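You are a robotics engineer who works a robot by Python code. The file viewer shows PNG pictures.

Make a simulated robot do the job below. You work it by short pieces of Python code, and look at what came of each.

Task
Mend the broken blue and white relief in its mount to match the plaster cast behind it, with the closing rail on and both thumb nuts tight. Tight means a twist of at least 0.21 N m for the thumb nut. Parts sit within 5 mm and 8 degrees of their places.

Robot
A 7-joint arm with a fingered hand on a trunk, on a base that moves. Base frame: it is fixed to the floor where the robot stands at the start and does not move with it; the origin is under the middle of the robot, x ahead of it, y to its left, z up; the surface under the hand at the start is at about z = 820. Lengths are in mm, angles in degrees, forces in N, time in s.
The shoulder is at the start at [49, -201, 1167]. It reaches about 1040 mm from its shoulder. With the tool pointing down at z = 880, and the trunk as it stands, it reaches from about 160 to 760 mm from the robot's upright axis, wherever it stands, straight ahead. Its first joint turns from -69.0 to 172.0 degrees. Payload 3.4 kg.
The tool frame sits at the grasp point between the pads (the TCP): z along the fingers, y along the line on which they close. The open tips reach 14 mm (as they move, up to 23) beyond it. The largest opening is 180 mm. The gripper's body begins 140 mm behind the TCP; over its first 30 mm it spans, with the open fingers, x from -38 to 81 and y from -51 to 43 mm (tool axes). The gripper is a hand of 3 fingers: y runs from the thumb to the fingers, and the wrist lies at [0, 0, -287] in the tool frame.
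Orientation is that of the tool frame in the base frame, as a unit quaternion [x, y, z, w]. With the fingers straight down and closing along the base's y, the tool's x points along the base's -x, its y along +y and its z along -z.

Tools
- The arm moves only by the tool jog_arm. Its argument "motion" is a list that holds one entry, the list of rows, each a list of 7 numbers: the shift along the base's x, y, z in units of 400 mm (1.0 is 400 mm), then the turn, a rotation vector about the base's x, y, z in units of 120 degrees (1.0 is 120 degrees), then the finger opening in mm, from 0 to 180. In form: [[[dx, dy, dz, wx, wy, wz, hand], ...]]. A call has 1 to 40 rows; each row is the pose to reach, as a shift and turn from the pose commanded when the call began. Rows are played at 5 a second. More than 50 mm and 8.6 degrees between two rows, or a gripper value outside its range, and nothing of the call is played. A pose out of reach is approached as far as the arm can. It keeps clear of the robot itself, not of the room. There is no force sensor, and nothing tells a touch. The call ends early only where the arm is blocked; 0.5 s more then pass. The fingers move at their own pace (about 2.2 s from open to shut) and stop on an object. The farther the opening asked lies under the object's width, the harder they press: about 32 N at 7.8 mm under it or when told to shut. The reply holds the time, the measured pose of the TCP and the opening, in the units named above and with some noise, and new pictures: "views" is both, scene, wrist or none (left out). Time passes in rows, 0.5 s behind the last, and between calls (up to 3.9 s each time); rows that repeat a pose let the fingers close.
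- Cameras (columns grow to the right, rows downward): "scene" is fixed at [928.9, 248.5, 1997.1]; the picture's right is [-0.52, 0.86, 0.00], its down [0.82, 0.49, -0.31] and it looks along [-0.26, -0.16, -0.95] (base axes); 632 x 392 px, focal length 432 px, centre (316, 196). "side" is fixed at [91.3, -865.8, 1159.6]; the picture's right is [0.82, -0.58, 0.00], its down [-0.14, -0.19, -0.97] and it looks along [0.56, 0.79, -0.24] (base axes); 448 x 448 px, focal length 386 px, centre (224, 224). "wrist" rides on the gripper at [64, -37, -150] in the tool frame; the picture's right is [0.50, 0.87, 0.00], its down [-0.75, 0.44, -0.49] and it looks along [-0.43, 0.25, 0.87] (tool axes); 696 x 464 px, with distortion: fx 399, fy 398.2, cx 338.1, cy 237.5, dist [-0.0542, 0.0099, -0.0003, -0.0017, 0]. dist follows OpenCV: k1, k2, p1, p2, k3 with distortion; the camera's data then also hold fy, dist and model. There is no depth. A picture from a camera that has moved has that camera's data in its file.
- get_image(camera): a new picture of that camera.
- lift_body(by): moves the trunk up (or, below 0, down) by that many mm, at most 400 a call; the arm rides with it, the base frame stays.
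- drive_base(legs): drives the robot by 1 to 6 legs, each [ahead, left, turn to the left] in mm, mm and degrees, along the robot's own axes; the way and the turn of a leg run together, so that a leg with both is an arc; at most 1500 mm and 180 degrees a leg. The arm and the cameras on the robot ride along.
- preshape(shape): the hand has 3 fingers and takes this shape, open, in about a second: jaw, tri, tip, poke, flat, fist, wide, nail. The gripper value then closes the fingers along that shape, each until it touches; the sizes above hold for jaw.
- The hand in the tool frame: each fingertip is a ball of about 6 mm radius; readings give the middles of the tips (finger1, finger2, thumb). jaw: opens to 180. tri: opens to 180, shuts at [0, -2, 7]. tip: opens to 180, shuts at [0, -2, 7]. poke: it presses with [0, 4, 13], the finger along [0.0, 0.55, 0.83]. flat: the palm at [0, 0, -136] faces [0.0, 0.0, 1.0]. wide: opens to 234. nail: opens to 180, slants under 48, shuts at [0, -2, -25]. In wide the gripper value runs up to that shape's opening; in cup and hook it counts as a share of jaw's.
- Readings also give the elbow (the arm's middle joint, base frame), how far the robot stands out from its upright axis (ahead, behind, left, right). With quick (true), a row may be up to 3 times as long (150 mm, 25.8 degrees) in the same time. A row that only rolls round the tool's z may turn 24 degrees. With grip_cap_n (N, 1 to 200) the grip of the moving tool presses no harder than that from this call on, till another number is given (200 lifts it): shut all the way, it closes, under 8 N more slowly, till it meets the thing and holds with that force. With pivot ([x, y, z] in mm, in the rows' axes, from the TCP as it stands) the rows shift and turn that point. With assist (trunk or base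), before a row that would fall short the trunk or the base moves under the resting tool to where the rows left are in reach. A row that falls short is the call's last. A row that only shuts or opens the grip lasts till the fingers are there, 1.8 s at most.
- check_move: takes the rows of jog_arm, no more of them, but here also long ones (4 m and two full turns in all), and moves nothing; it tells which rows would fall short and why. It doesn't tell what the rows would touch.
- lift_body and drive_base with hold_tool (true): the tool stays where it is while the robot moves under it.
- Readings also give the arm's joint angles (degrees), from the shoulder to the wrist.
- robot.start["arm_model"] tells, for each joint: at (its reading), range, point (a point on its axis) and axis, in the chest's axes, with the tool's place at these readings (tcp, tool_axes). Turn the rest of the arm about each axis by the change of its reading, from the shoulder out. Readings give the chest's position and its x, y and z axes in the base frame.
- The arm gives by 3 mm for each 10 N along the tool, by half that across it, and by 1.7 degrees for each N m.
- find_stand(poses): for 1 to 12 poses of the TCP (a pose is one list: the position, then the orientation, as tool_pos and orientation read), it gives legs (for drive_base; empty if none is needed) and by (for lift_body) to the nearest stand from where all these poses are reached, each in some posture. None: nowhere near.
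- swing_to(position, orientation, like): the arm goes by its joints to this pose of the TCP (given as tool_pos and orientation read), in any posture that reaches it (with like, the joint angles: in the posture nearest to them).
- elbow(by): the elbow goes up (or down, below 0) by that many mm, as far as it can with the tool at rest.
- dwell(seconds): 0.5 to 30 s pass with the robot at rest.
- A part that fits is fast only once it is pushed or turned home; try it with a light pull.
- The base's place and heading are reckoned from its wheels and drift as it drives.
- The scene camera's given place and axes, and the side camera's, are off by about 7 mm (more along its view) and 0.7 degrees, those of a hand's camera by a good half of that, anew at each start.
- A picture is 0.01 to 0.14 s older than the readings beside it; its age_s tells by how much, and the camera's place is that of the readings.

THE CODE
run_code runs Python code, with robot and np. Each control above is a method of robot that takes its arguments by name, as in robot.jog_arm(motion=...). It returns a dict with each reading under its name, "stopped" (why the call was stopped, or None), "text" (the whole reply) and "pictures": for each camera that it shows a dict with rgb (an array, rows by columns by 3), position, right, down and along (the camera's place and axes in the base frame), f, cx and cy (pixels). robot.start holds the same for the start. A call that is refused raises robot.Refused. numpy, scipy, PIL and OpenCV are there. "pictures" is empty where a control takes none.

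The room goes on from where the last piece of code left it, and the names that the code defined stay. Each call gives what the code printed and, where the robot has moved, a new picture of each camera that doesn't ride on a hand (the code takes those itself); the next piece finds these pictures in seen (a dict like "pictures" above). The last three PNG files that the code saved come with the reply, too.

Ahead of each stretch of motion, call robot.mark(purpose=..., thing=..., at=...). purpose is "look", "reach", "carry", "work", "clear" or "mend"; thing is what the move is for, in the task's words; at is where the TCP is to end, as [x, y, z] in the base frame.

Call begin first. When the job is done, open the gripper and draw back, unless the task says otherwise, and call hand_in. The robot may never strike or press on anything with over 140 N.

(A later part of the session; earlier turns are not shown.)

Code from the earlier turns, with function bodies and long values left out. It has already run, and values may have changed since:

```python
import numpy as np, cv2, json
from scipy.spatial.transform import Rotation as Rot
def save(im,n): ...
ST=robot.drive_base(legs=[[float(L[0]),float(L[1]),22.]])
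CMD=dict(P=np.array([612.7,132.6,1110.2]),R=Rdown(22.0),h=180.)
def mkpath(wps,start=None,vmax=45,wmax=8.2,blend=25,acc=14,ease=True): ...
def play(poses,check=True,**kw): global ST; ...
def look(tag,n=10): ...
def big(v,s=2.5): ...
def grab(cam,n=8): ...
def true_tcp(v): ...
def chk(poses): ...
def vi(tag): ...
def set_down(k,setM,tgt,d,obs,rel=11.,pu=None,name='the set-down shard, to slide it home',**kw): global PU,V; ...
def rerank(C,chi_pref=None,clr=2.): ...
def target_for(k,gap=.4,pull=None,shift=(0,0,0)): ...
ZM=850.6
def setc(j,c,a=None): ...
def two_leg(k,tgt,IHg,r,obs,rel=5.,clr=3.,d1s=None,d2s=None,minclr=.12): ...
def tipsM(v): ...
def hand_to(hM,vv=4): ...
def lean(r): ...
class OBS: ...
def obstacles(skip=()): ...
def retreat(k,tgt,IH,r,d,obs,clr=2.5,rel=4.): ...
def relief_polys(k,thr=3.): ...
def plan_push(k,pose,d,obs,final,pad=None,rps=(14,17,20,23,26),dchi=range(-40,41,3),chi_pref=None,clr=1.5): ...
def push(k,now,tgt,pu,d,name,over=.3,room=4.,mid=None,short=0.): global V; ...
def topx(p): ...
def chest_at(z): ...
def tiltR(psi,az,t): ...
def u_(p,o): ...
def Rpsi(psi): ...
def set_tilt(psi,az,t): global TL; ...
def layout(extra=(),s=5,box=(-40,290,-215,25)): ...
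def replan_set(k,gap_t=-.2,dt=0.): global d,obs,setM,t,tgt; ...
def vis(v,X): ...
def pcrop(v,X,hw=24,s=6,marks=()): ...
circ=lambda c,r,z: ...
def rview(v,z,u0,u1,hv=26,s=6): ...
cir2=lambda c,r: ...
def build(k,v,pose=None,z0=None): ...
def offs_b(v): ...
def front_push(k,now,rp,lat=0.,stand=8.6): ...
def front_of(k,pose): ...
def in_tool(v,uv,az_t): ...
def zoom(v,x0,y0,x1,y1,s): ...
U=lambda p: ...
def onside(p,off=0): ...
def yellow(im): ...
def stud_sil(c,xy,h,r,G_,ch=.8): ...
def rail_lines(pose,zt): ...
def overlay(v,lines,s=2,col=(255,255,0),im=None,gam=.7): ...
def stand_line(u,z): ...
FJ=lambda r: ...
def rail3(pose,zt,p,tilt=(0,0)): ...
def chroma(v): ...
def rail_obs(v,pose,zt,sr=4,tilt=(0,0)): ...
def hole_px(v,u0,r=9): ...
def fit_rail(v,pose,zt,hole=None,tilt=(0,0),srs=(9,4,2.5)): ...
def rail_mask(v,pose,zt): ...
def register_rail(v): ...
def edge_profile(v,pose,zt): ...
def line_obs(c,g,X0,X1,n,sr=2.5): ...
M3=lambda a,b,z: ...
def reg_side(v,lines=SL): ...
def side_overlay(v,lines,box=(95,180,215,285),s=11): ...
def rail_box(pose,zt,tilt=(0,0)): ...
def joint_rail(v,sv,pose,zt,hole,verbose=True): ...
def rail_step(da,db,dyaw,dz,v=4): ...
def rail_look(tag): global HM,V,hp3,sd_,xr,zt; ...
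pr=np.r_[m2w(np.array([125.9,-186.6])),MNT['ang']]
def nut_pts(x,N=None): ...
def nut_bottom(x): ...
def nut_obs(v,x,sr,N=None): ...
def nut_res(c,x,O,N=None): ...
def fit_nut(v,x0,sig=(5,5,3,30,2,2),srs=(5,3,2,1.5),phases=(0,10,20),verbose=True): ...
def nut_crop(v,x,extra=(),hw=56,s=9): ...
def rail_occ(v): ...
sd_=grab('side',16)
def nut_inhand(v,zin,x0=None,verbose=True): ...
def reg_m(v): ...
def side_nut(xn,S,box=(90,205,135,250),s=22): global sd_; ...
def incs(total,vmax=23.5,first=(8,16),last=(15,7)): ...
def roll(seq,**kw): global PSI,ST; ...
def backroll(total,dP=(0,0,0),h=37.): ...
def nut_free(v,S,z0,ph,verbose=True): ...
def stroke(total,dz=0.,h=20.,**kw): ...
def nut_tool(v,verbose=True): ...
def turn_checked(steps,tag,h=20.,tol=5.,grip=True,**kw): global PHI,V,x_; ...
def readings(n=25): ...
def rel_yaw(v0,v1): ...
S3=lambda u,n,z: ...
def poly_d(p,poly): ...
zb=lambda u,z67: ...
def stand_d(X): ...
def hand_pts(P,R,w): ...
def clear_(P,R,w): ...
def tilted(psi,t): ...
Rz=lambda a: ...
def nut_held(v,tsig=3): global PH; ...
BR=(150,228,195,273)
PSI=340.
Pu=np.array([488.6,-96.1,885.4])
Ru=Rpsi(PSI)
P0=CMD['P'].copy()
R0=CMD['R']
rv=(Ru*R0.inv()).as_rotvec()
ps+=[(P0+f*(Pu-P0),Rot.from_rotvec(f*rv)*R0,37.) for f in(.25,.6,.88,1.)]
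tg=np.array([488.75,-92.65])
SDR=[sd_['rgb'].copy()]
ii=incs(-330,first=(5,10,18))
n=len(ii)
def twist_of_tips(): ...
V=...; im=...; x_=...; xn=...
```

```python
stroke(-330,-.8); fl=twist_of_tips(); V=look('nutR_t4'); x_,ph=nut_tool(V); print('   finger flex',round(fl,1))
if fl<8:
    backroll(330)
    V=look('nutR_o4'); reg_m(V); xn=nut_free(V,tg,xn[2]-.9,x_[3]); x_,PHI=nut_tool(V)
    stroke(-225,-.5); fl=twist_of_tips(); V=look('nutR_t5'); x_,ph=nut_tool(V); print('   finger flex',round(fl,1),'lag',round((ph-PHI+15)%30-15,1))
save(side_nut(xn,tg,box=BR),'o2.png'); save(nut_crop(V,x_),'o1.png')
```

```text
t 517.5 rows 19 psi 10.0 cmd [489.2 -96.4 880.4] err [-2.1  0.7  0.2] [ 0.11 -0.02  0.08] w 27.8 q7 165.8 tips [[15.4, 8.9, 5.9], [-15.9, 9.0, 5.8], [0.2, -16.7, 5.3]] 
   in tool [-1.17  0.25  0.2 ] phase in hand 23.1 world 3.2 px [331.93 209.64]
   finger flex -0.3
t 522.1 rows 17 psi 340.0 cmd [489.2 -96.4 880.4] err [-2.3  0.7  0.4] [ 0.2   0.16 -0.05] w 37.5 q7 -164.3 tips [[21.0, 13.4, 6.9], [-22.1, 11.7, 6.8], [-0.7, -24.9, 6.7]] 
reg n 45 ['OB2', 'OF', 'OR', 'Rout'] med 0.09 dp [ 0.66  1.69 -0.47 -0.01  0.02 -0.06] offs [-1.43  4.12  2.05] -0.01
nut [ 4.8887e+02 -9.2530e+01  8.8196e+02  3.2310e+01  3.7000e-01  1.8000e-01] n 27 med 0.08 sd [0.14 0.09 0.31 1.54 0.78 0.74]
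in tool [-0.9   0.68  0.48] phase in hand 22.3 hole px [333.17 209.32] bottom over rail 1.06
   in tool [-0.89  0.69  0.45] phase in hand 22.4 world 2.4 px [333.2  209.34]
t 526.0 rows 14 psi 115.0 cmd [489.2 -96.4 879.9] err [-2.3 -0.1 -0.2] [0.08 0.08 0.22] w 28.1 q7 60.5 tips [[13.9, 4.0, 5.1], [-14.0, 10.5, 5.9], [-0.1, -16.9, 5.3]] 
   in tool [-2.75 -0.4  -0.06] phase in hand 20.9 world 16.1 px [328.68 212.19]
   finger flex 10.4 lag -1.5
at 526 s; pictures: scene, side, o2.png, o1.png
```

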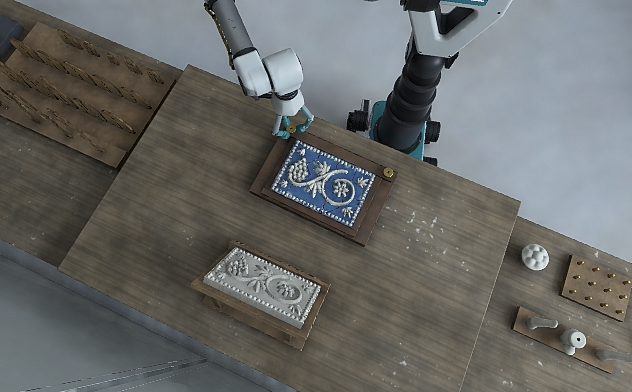

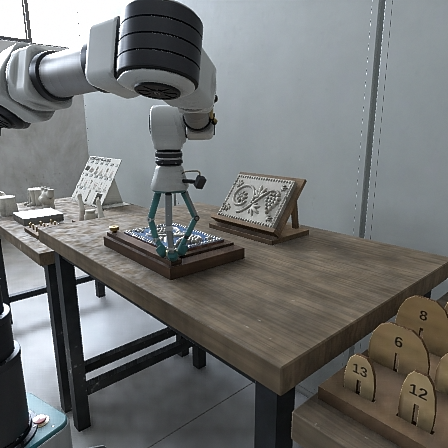

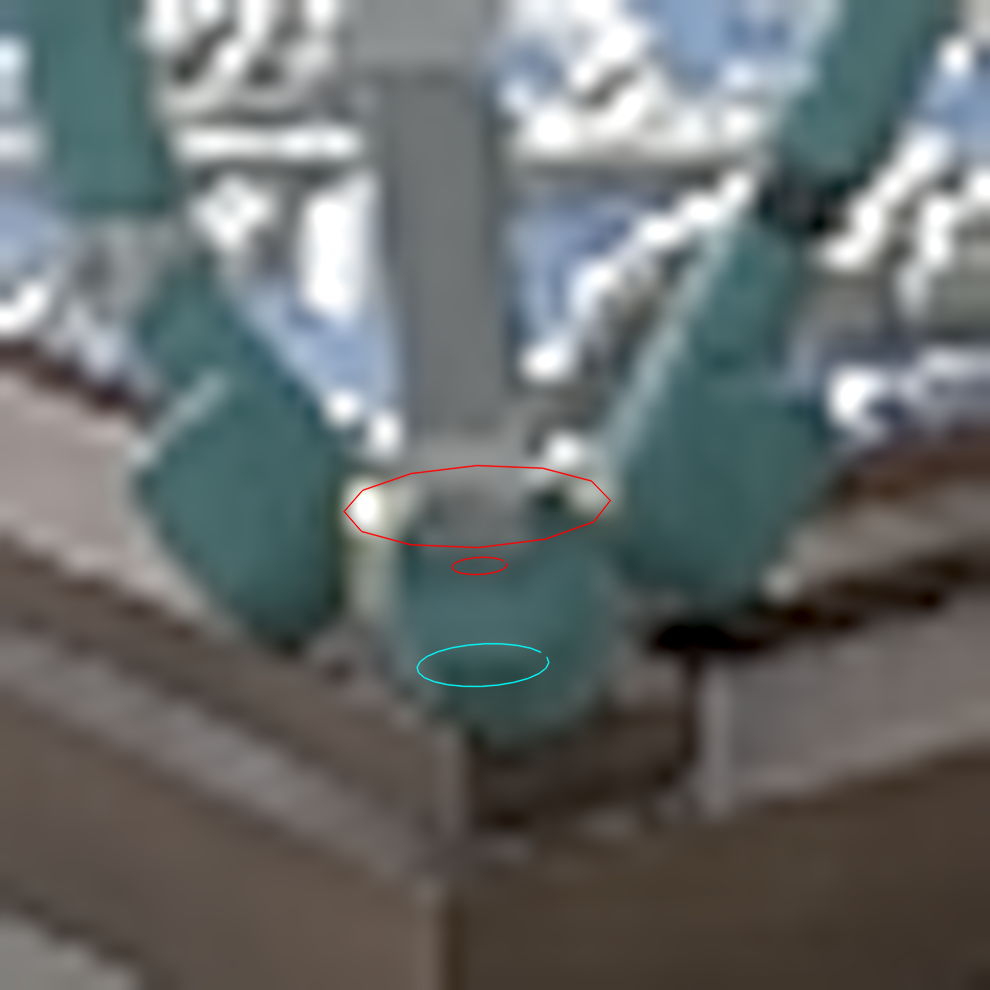

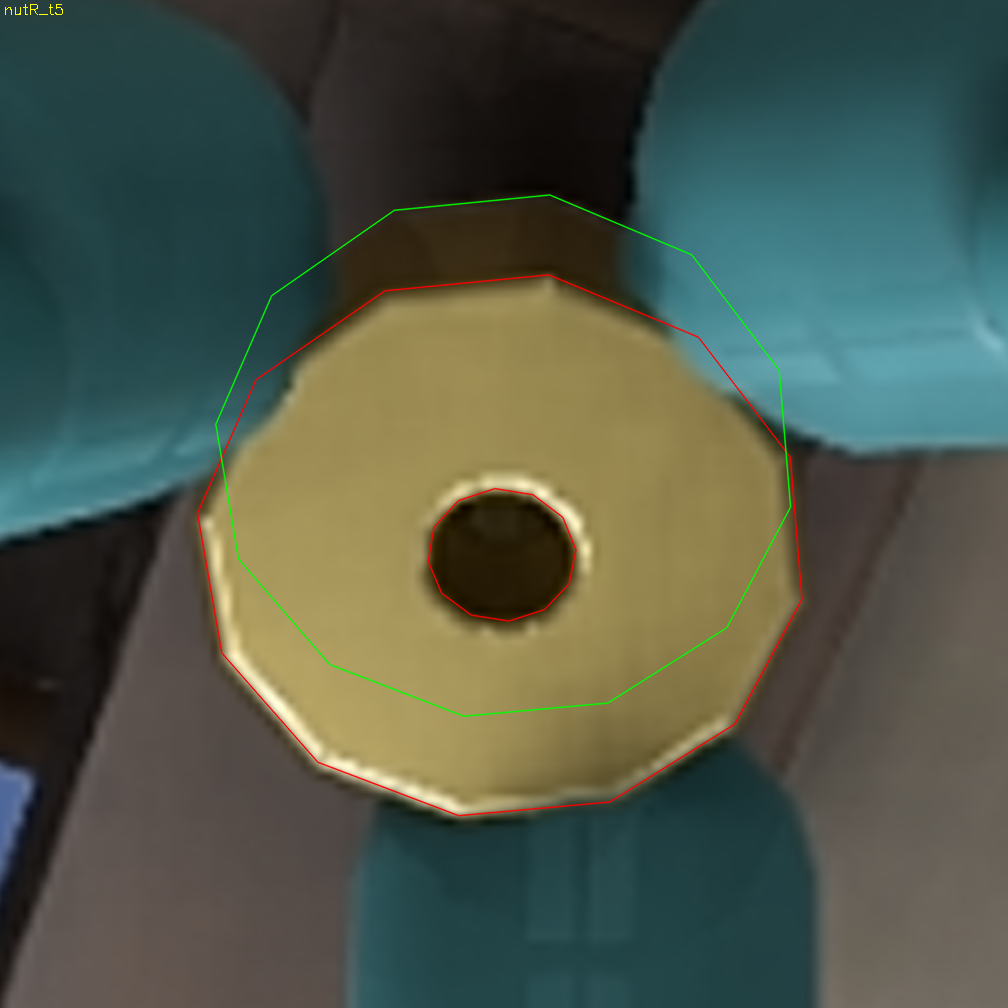

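```python
wph=x_[3]
for k in range(3):
    roll([(-7,[0,0,0],20.),(-8,[0,0,0],20.),(-3,[0,0,0],20.)])
    V=look('nutR_tt'); reg_m(V); x_,ph=nut_tool(V); d=(x_[3]-wph+24)%30-24; wph=x_[3]; fl=twist_of_tips(); print('   nut turned',round(d,1),'finger flex',round(fl,1))
    if fl>21: break
save(nut_crop(V,x_),'o1.png')
```

```text
t 527.2 rows 3 psi 97.0 cmd [489.2 -96.4 879.9] err [-2.3  0.4  0.7] [-0.1  -0.06  0.25] w 28.1 q7 78.9 tips [[14.1, 5.6, 4.3], [-16.3, 9.1, 7.0], [-0.1, -16.9, 5.3]] 
reg n 35 ['OF', 'OR'] med 0.12 dp [0.29 1.56 0.27 0.03 0.03 0.04] offs [-1.58  1.07  2.7 ] 0.18
   in tool [-2.9  -0.39  0.15] phase in hand 19.8 world 27.0 px [328.52 212.26]
   nut turned -19.1 finger flex 3.8
t 528.3 rows 3 psi 79.0 cmd [489.2 -96.4 879.9] err [-2.8  0.8  0.5] [-0.04  0.36  0.65] w 28.2 q7 96.4 tips [[14.1, 5.6, 4.3], [-16.2, 10.0, 5.9], [-0.1, -16.9, 5.3]] 
reg n 35 ['OF', 'OR', 'Rout'] med 0.13 dp [0.23 0.58 0.64 0.01 0.   0.05] offs [-2.91  2.17  0.45] 0.66
   in tool [-2.66 -0.58 -0.59] phase in hand 22.9 world 12.5 px [328.37 212.4 ]
   nut turned -14.5 finger flex 5.0
t 529.3 rows 3 psi 61.0 cmd [489.2 -96.4 879.9] err [-2.8  2.3  0.1] [-0.28  0.16  0.69] w 27.8 q7 114.7 tips [[15.1, 5.2, 5.3], [-15.3, 10.2, 6.2], [0.2, -17.0, 6.2]] 
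reg n 30 ['OF', 'OR', 'Rout'] med 0.05 dp [ 1.69  0.48  0.46  0.   -0.02  0.03] offs [0.08 3.31 1.36] 0.69
   in tool [-2.3  -0.69 -0.52] phase in hand 28.1 world 29.8 px [328.55 211.52]
   nut turned -12.7 finger flex 7.3
at 529 s; pictures: scene, side, o1.png
```

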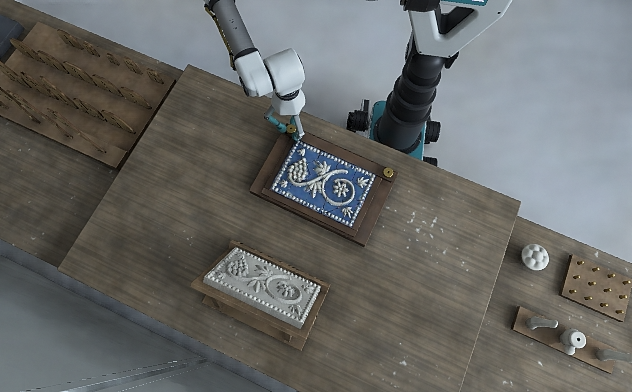

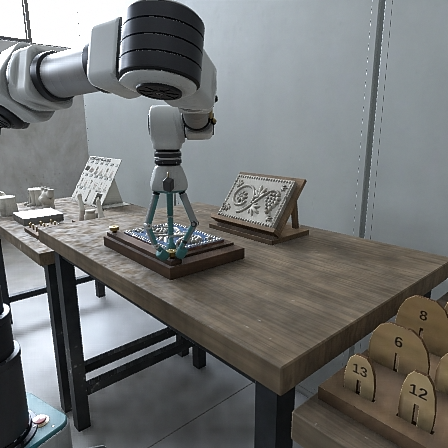

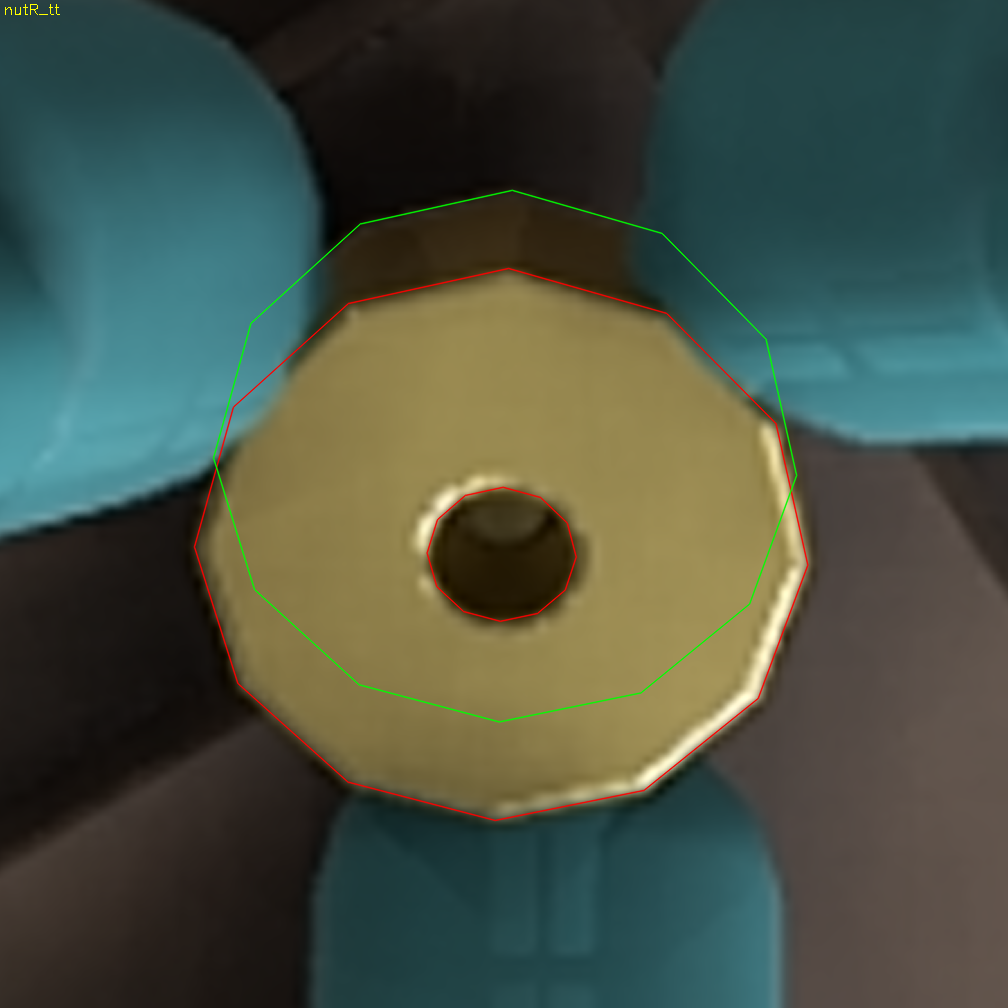

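```python
roll([(-6,[0,0,0],20.),(-6,[0,0,0],20.),(-2,[0,0,0],20.)])
V=look('nutR_tt'); reg_m(V); x_,ph=nut_tool(V); d=(x_[3]-wph+24)%30-24; wph=x_[3]; fl=twist_of_tips(); print('   nut turned',round(d,1),'finger flex',round(fl,1)); Vl=V
roll([(0,[0,0,0],41.)])
V=look('nutR_rel'); reg_m(V); x_,PHI=nut_tool(V)
dy=rel_yaw(Vl,V); print('spring back',dy,'-> twist',abs(dy)/1.7)
xn=nut_free(V,tg,881.2,x_[3])
save(np.hstack([zoom(Vl,265,130,401,280,5),zoom(V,265,130,401,280,5)]),'o1.png'); save(side_nut(xn,tg,box=BR),'o2.png')
```

```text
t 530.4 rows 3 psi 47.0 cmd [489.2 -96.4 879.9] err [2.3 2.9 1.2] [ 0.37 -0.18 -0.09] w 25.0 q7 128.9 tips [[7.3, 15.5, 4.7], [-13.9, -5.1, 3.5], [0.2, -17.0, 6.2]] 
reg n 35 ['Bout', 'OB2', 'OF', 'OR', 'Rout'] med 0.1 dp [ 0.48  1.41  0.45  0.02 -0.   -0.03] offs [1.81 5.97 2.58] -0.0
   in tool [-0.16  0.33 -0.09] phase in hand 13.8 world 0.8 px [333.3  208.12]
   nut turned 1.0 finger flex 137.5
t 531.9 rows 1 psi 47.0 cmd [489.2 -96.4 879.9] err [-3.2  2.3  0.8] [0.11 0.02 0.14] w 40.5 q7 129.0 tips [[23.0, 13.4, 6.7], [-23.7, 14.2, 7.3], [0.5, -27.4, 7.5]] 
reg n 45 ['Bout', 'OB2', 'OF', 'OR', 'Rout'] med 0.06 dp [-1.26  1.66  0.37  0.01  0.    0.02] offs [-2.31  4.14  1.75] 0.14
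   in tool [-1.76 -0.86  0.09] phase in hand 14.5 world 1.6 px [328.89 209.67]
tracked 254 med 0.09 move [-4.15  -1.822 -0.901 -0.26   0.297  0.146]
spring back 0.14649450810846198 -> twist 0.08617324006380117
nut [ 4.8880e+02 -9.2590e+01  8.8162e+02  6.1630e+01 -2.9000e-01 -5.0000e-02] n 32 med 0.06 sd [0.11 0.11 0.29 1.33 0.72 0.73]
in tool [-1.73 -0.88  0.03] phase in hand 14.5 hole px [328.88 209.65] bottom over rail 0.72
at 532 s; pictures: scene, side, o1.png, o2.png
```

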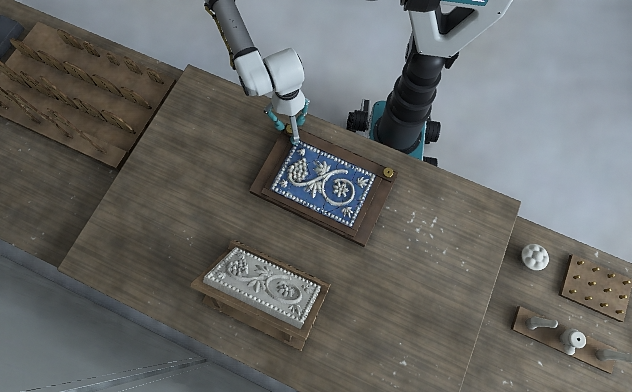

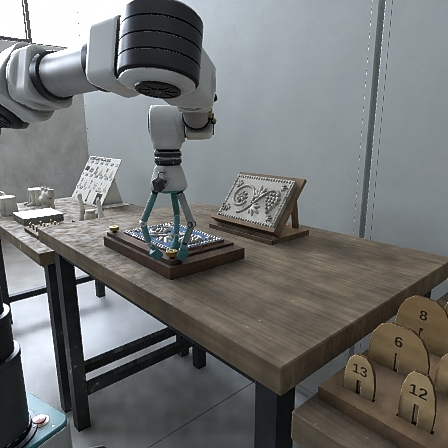

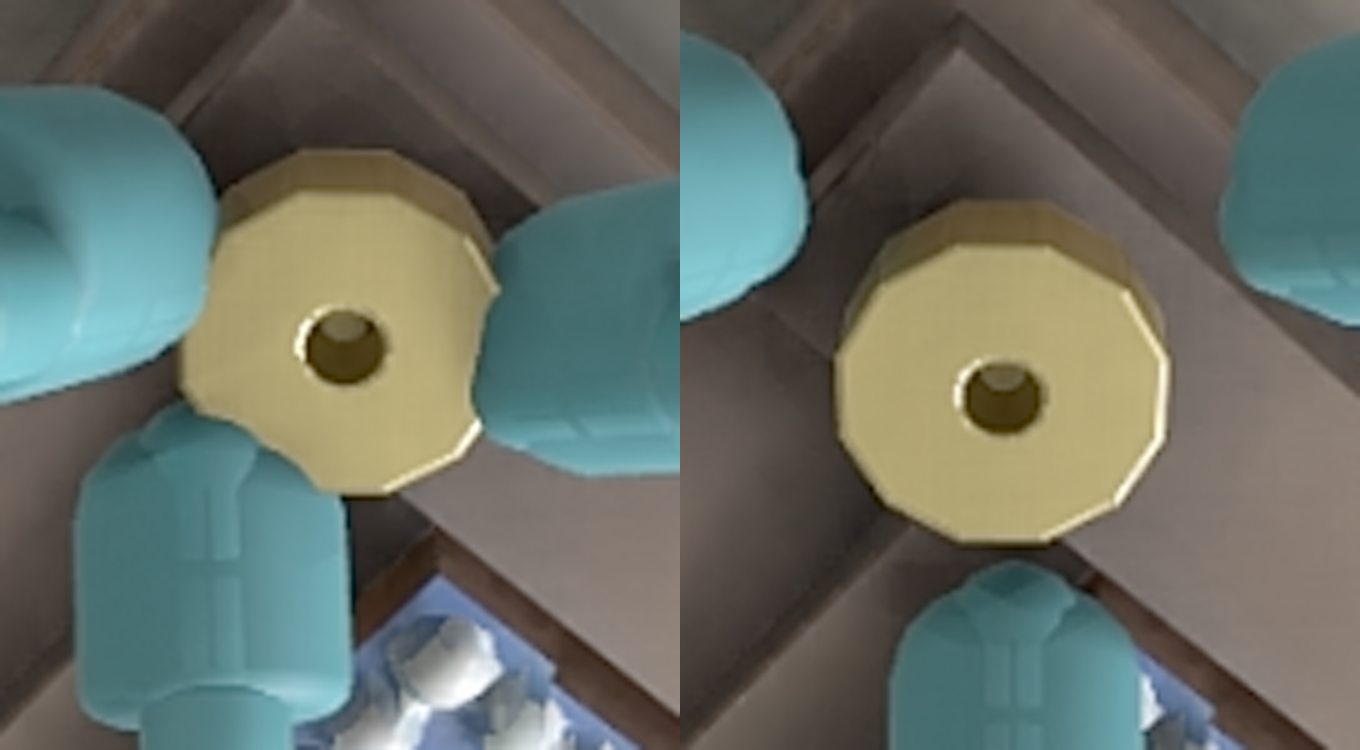

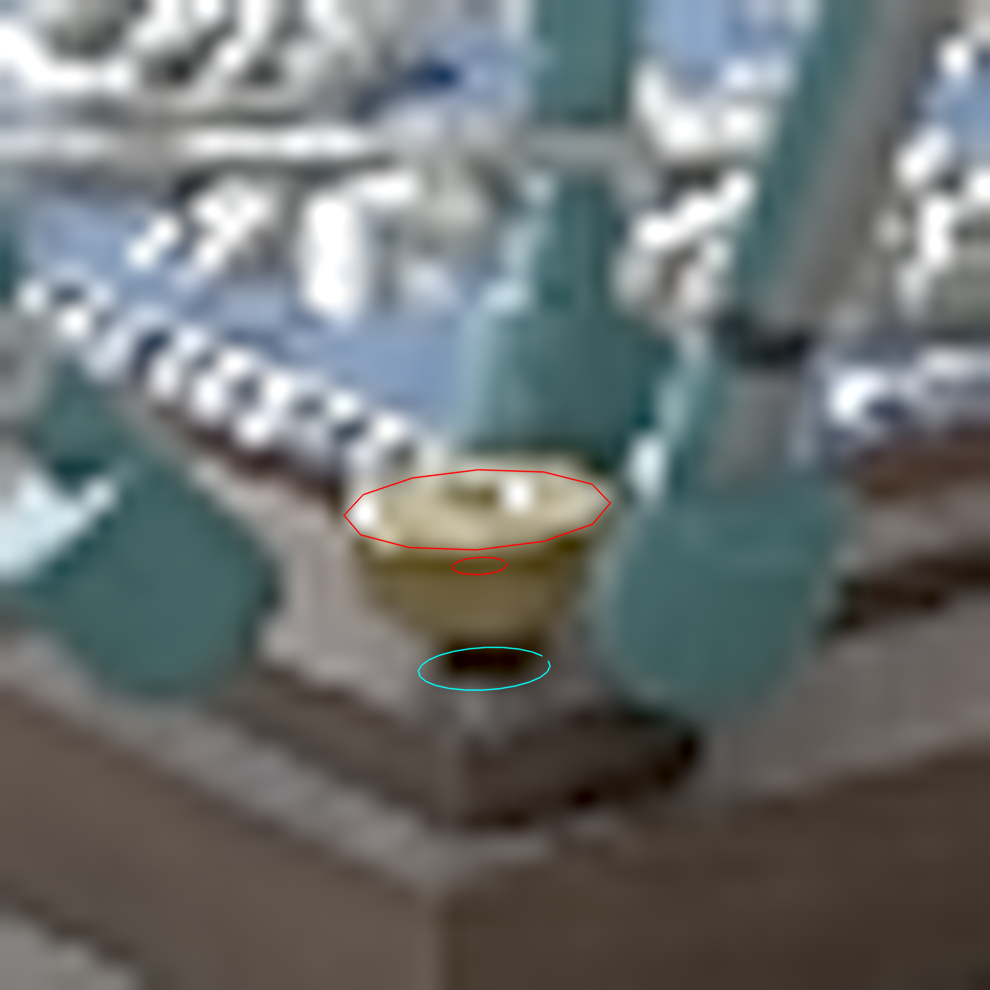

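```python
P,R=true_tcp(V); dxy=(xn[:2]-P[:2])-R.apply([-.4,.4,0])[:2]; print(dxy)
robot.mark(purpose='work',thing='right thumb nut',at=list(CMD['P']+np.r_[dxy*.8,.5]))
roll([(a,np.r_[dxy*.8,.6]/3,38.) for a in(8,14,8)])
V=look('nutR_o5'); reg_m(V); x_,PHI=nut_tool(V); wph=x_[3]; P,R=true_tcp(V); dxy=(x_[:2]-P[:2])-R.apply([-.4,.4,0])[:2]; print(dxy)
roll([(0,np.r_[dxy*.8,0],29.),(0,[0,0,0],20.),(-6,[0,0,0],20.),(-6,[0,0,0],20.),(-3,[0,0,0],20.)],grip_cap_n=14)
V=look('nutR_tt2'); reg_m(V); x_,ph=nut_tool(V); d=(x_[3]-wph+20)%30-20; wph=x_[3]; print('   nut turned',round(d,1),'finger flex',round(twist_of_tips(),1))
save(nut_crop(V,x_),'o1.png')
```

```text
[ 1.64554703 -0.82886277]
t 533.1 rows 3 psi 77.0 cmd [490.5 -97.1 880.5] err [-2.2  0.7  1. ] [ 0.16  0.2  -0.23] w 37.7 q7 98.5 tips [[21.8, 11.7, 6.8], [-22.5, 12.8, 7.3], [-0.1, -24.4, 6.7]] 
reg n 35 ['OF', 'OR', 'Rout'] med 0.19 dp [ 0.72  0.21  0.3   0.    0.01 -0.  ] offs [-1.81  2.52  2.09] -0.15
   in tool [-1.14  1.25  0.8 ] phase in hand 14.2 world 1.0 px [334.07 210.06]
[-0.11172897  1.12395765]
t 536.1 rows 5 psi 62.0 cmd [490.4 -96.2 880.5] err [-2.9  2.8  0.8] [0.16 0.28 0.41] w 26.8 q7 113.4 tips [[14.9, 9.2, 5.9], [-13.0, 10.8, 6.2], [0.2, -16.3, 5.9]] 
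reg n 29 ['OF', 'OR', 'Rout'] med 0.06 dp [ 0.56  2.    0.66  0.02 -0.01 -0.01] offs [-1.79  3.81  1.72] 0.28
   in tool [ 0.12 -0.36  0.2 ] phase in hand 28.1 world 0.4 px [332.19 206.54]
   nut turned -0.7 finger flex 4.0
at 536 s; pictures: scene, side, o1.png
```

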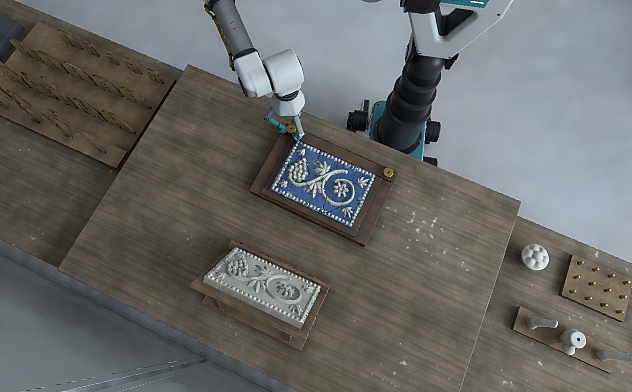

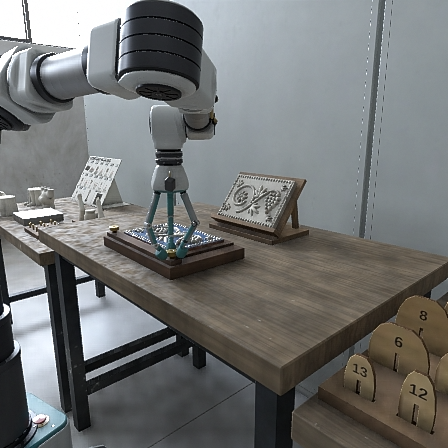

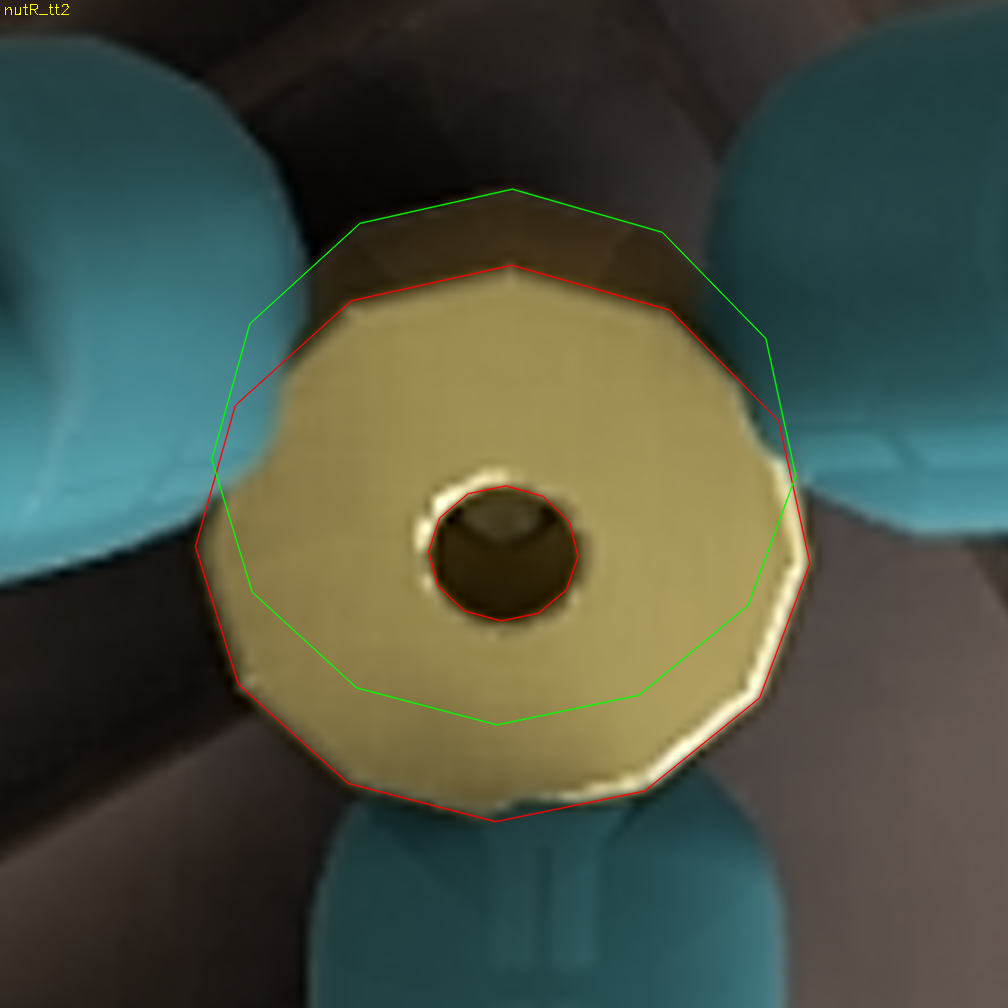

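```python
roll([(0,[0,0,0],19.),(-3,[0,0,0],19.),(-3,[0,0,0],19.),(-2,[0,0,0],19.)],grip_cap_n=26)
V=look('nutR_tt3'); reg_m(V); x_,ph=nut_tool(V); d=(x_[3]-wph+20)%30-20; wph=x_[3]; print('   nut turned',round(d,1),'finger flex',round(twist_of_tips(),1))
save(nut_crop(V,x_),'o1.png')
```

```text
t 537.6 rows 4 psi 54.0 cmd [490.4 -96.2 880.5] err [-2.8  2.1  0.4] [0.09 0.14 0.71] w 26.0 q7 121.2 tips [[15.1, 7.5, 6.7], [-10.7, 9.8, 6.3], [0.2, -16.3, 5.9]] 
reg n 33 ['OF', 'OR', 'Rout'] med 0.05 dp [-0.04  1.54  0.25  0.01  0.    0.  ] offs [-1.6   4.54  1.5 ] 0.62
   in tool [ 0.57 -0.95 -0.09] phase in hand 4.8 world 29.4 px [331.48 205.34]
   nut turned -1.0 finger flex 8.0
at 538 s; pictures: scene, side, o1.png
```

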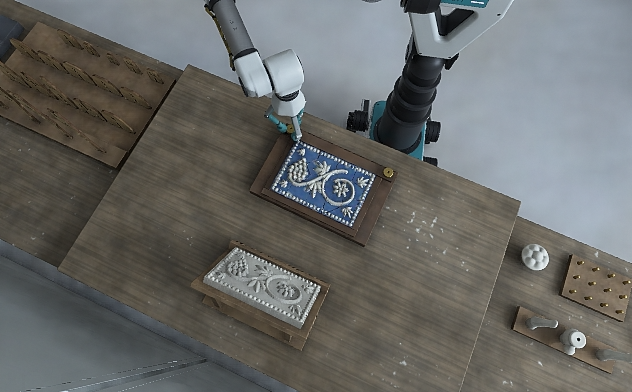

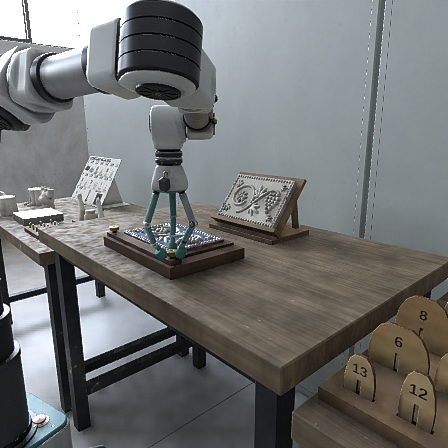

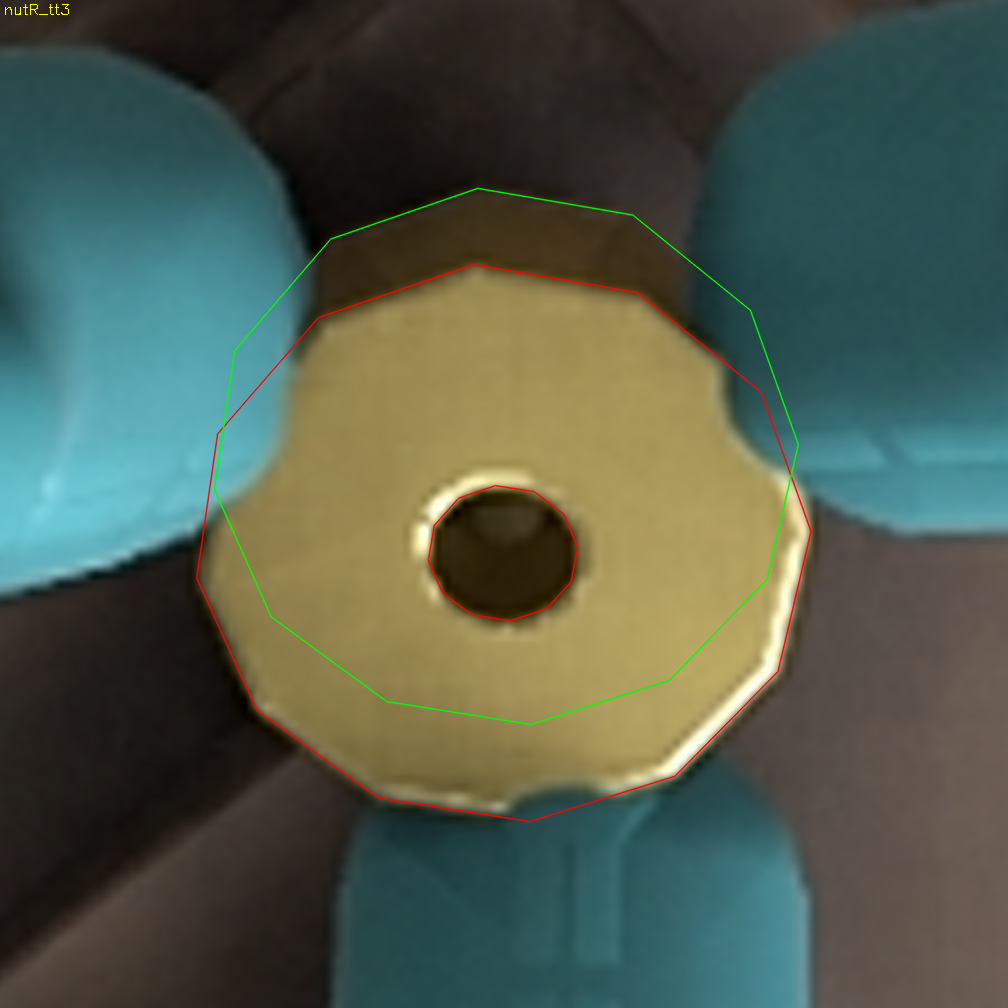

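```python
roll([(-3,[0,0,0],19.),(-2,[0,0,0],19.)])
V=look('nutR_tt4'); reg_m(V); x_,ph=nut_tool(V); d=(x_[3]-wph+20)%30-20; wph=x_[3]; print('   nut turned',round(d,1),'finger flex',round(twist_of_tips(),1)); Vl=V
roll([(0,[0,0,0],42.)])
V=look('nutR_rel2'); reg_m(V); x_,PHI=nut_tool(V)
dy=rel_yaw(Vl,V); print('spring back',dy,'-> twist',-dy/1.7)
save(np.hstack([zoom(Vl,265,130,401,280,5),zoom(V,265,130,401,280,5)]),'o1.png')
```

```text
t 538.7 rows 2 psi 49.0 cmd [490.4 -96.2 880.5] err [-2.9  2.   0.5] [-0.02  0.11  0.7 ] w 26.1 q7 126.2 tips [[14.1, 8.5, 6.3], [-12.6, 10.3, 5.7], [-0.3, -17.0, 6.0]] 
reg n 37 ['Bout', 'OF', 'OR', 'Rout'] med 0.05 dp [ 0.34  1.44 -0.23  0.01  0.03  0.09] offs [-1.67  4.67  1.49] 0.7
   in tool [ 0.44 -1.02 -0.01] phase in hand 3.4 world 23.1 px [331.16 205.42]
   nut turned -6.3 finger flex 4.1
t 540.5 rows 1 psi 49.0 cmd [490.4 -96.2 880.5] err [-2.4  1.5  0.9] [-0.13  0.09 -0.11] w 41.3 q7 127.1 tips [[22.7, 14.2, 7.9], [-23.8, 13.7, 7.9], [0.1, -26.2, 6.9]] 
reg n 44 ['Bout', 'OB2', 'OF', 'OR', 'Rout'] med 0.11 dp [-0.93  0.83  0.75 -0.01 -0.01 -0.02] offs [-1.59  3.45  0.4 ] -0.09
   in tool [-0.14  0.26 -0.22] phase in hand 4.7 world 23.6 px [333.17 208.16]
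tracked 288 med 0.08 move [-0.024 -1.293 -0.453 -0.209 -0.032 -0.785]
spring back -0.7854005427694123 -> twist 0.4620003192761249
at 541 s; pictures: scene, side, o1.png
```

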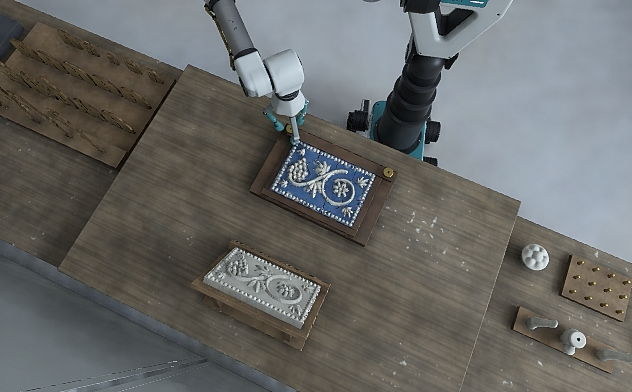

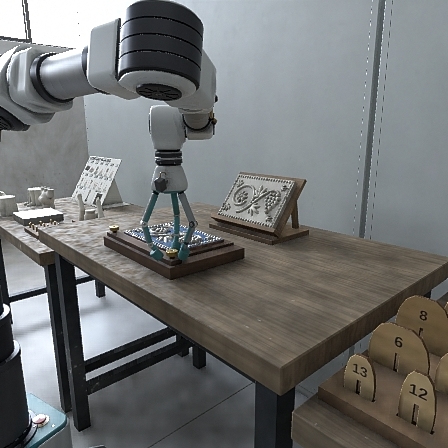

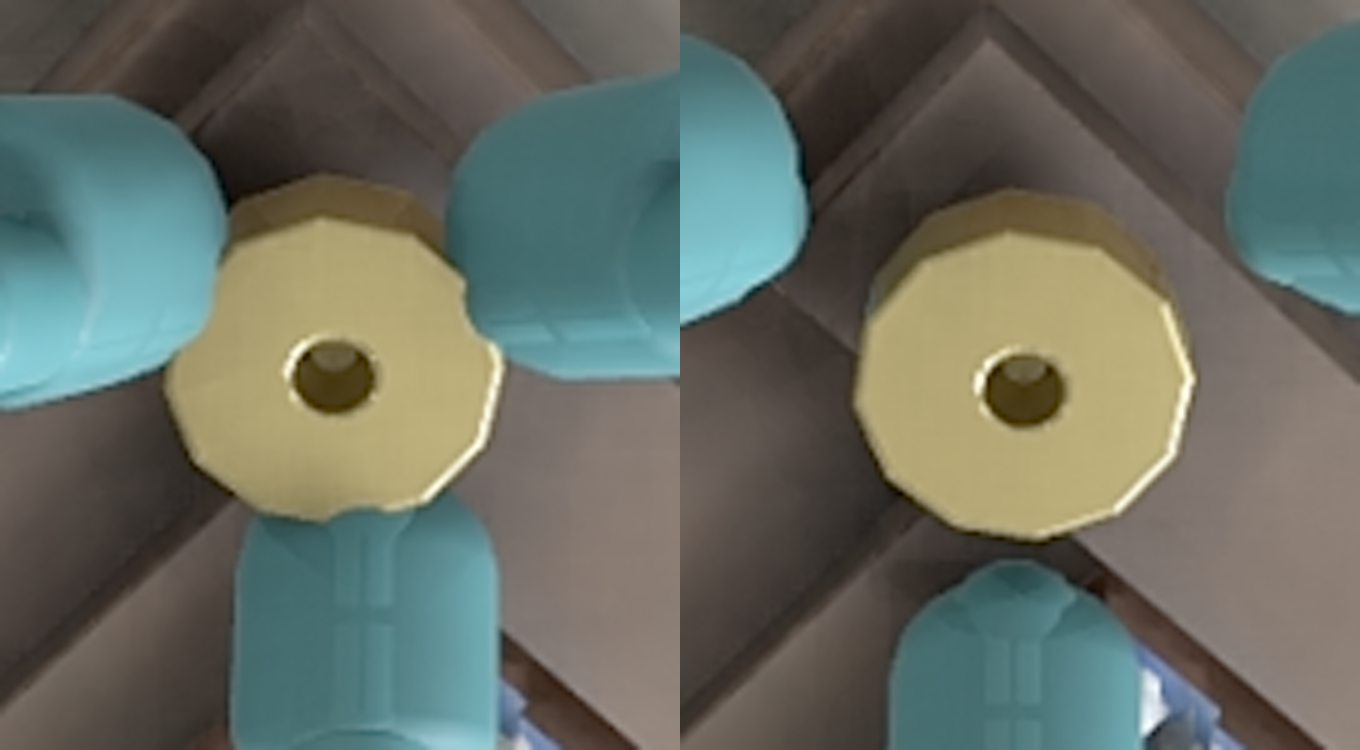

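```python
Pe=np.array([455.,-90.,1010.])
robot.mark(purpose='clear',thing='right thumb nut',at=list(Pe))
ps=mkpath([dict(P=CMD['P']+[0,0,40],h=46,v=22,b=16),dict(P=Pe,h=90,v=32)]); print(len(ps),chk(ps)); play(ps,grip_cap_n=200)
V=look('final',14); reg_m(V)
save((255*(big(V,2).clip(0,255)/255.)**.75),'o1.png')
sc=grab('scene',16); save(zoom(sc,180,105,420,360,5),'o2.png')
dp=sd_['dp']; sd_=grab('side',16); sd_['dp']=dp
save(side_overlay(sd_,[(x,(255,255,0)) for x in rail_box(pr,ZM+12,np.zeros(2))[:2]],box=(95,205,255,285),s=8),'o3.png')
```

```text
7 ok
t 542.4 rows 7 cmd [ 455.  -90. 1010.] err [-2.8  0.9  2.5] [-0.1 -0.  -0.1] w 89.8 q [ 67 103 -52 137 -78  94 129] chest [103.5, 143.1, 1225.0] 
reg n 92 ['Bout', 'OB1', 'OB2', 'OF', 'OL', 'OR', 'Rout'] med 0.09 dp [ 0.71  2.15 -0.95 -0.07  0.05 -0.02] offs [-1.37  3.43  1.7 ] -0.07
at 542 s; pictures: scene, side, o1.png, o2.png, o3.png
```

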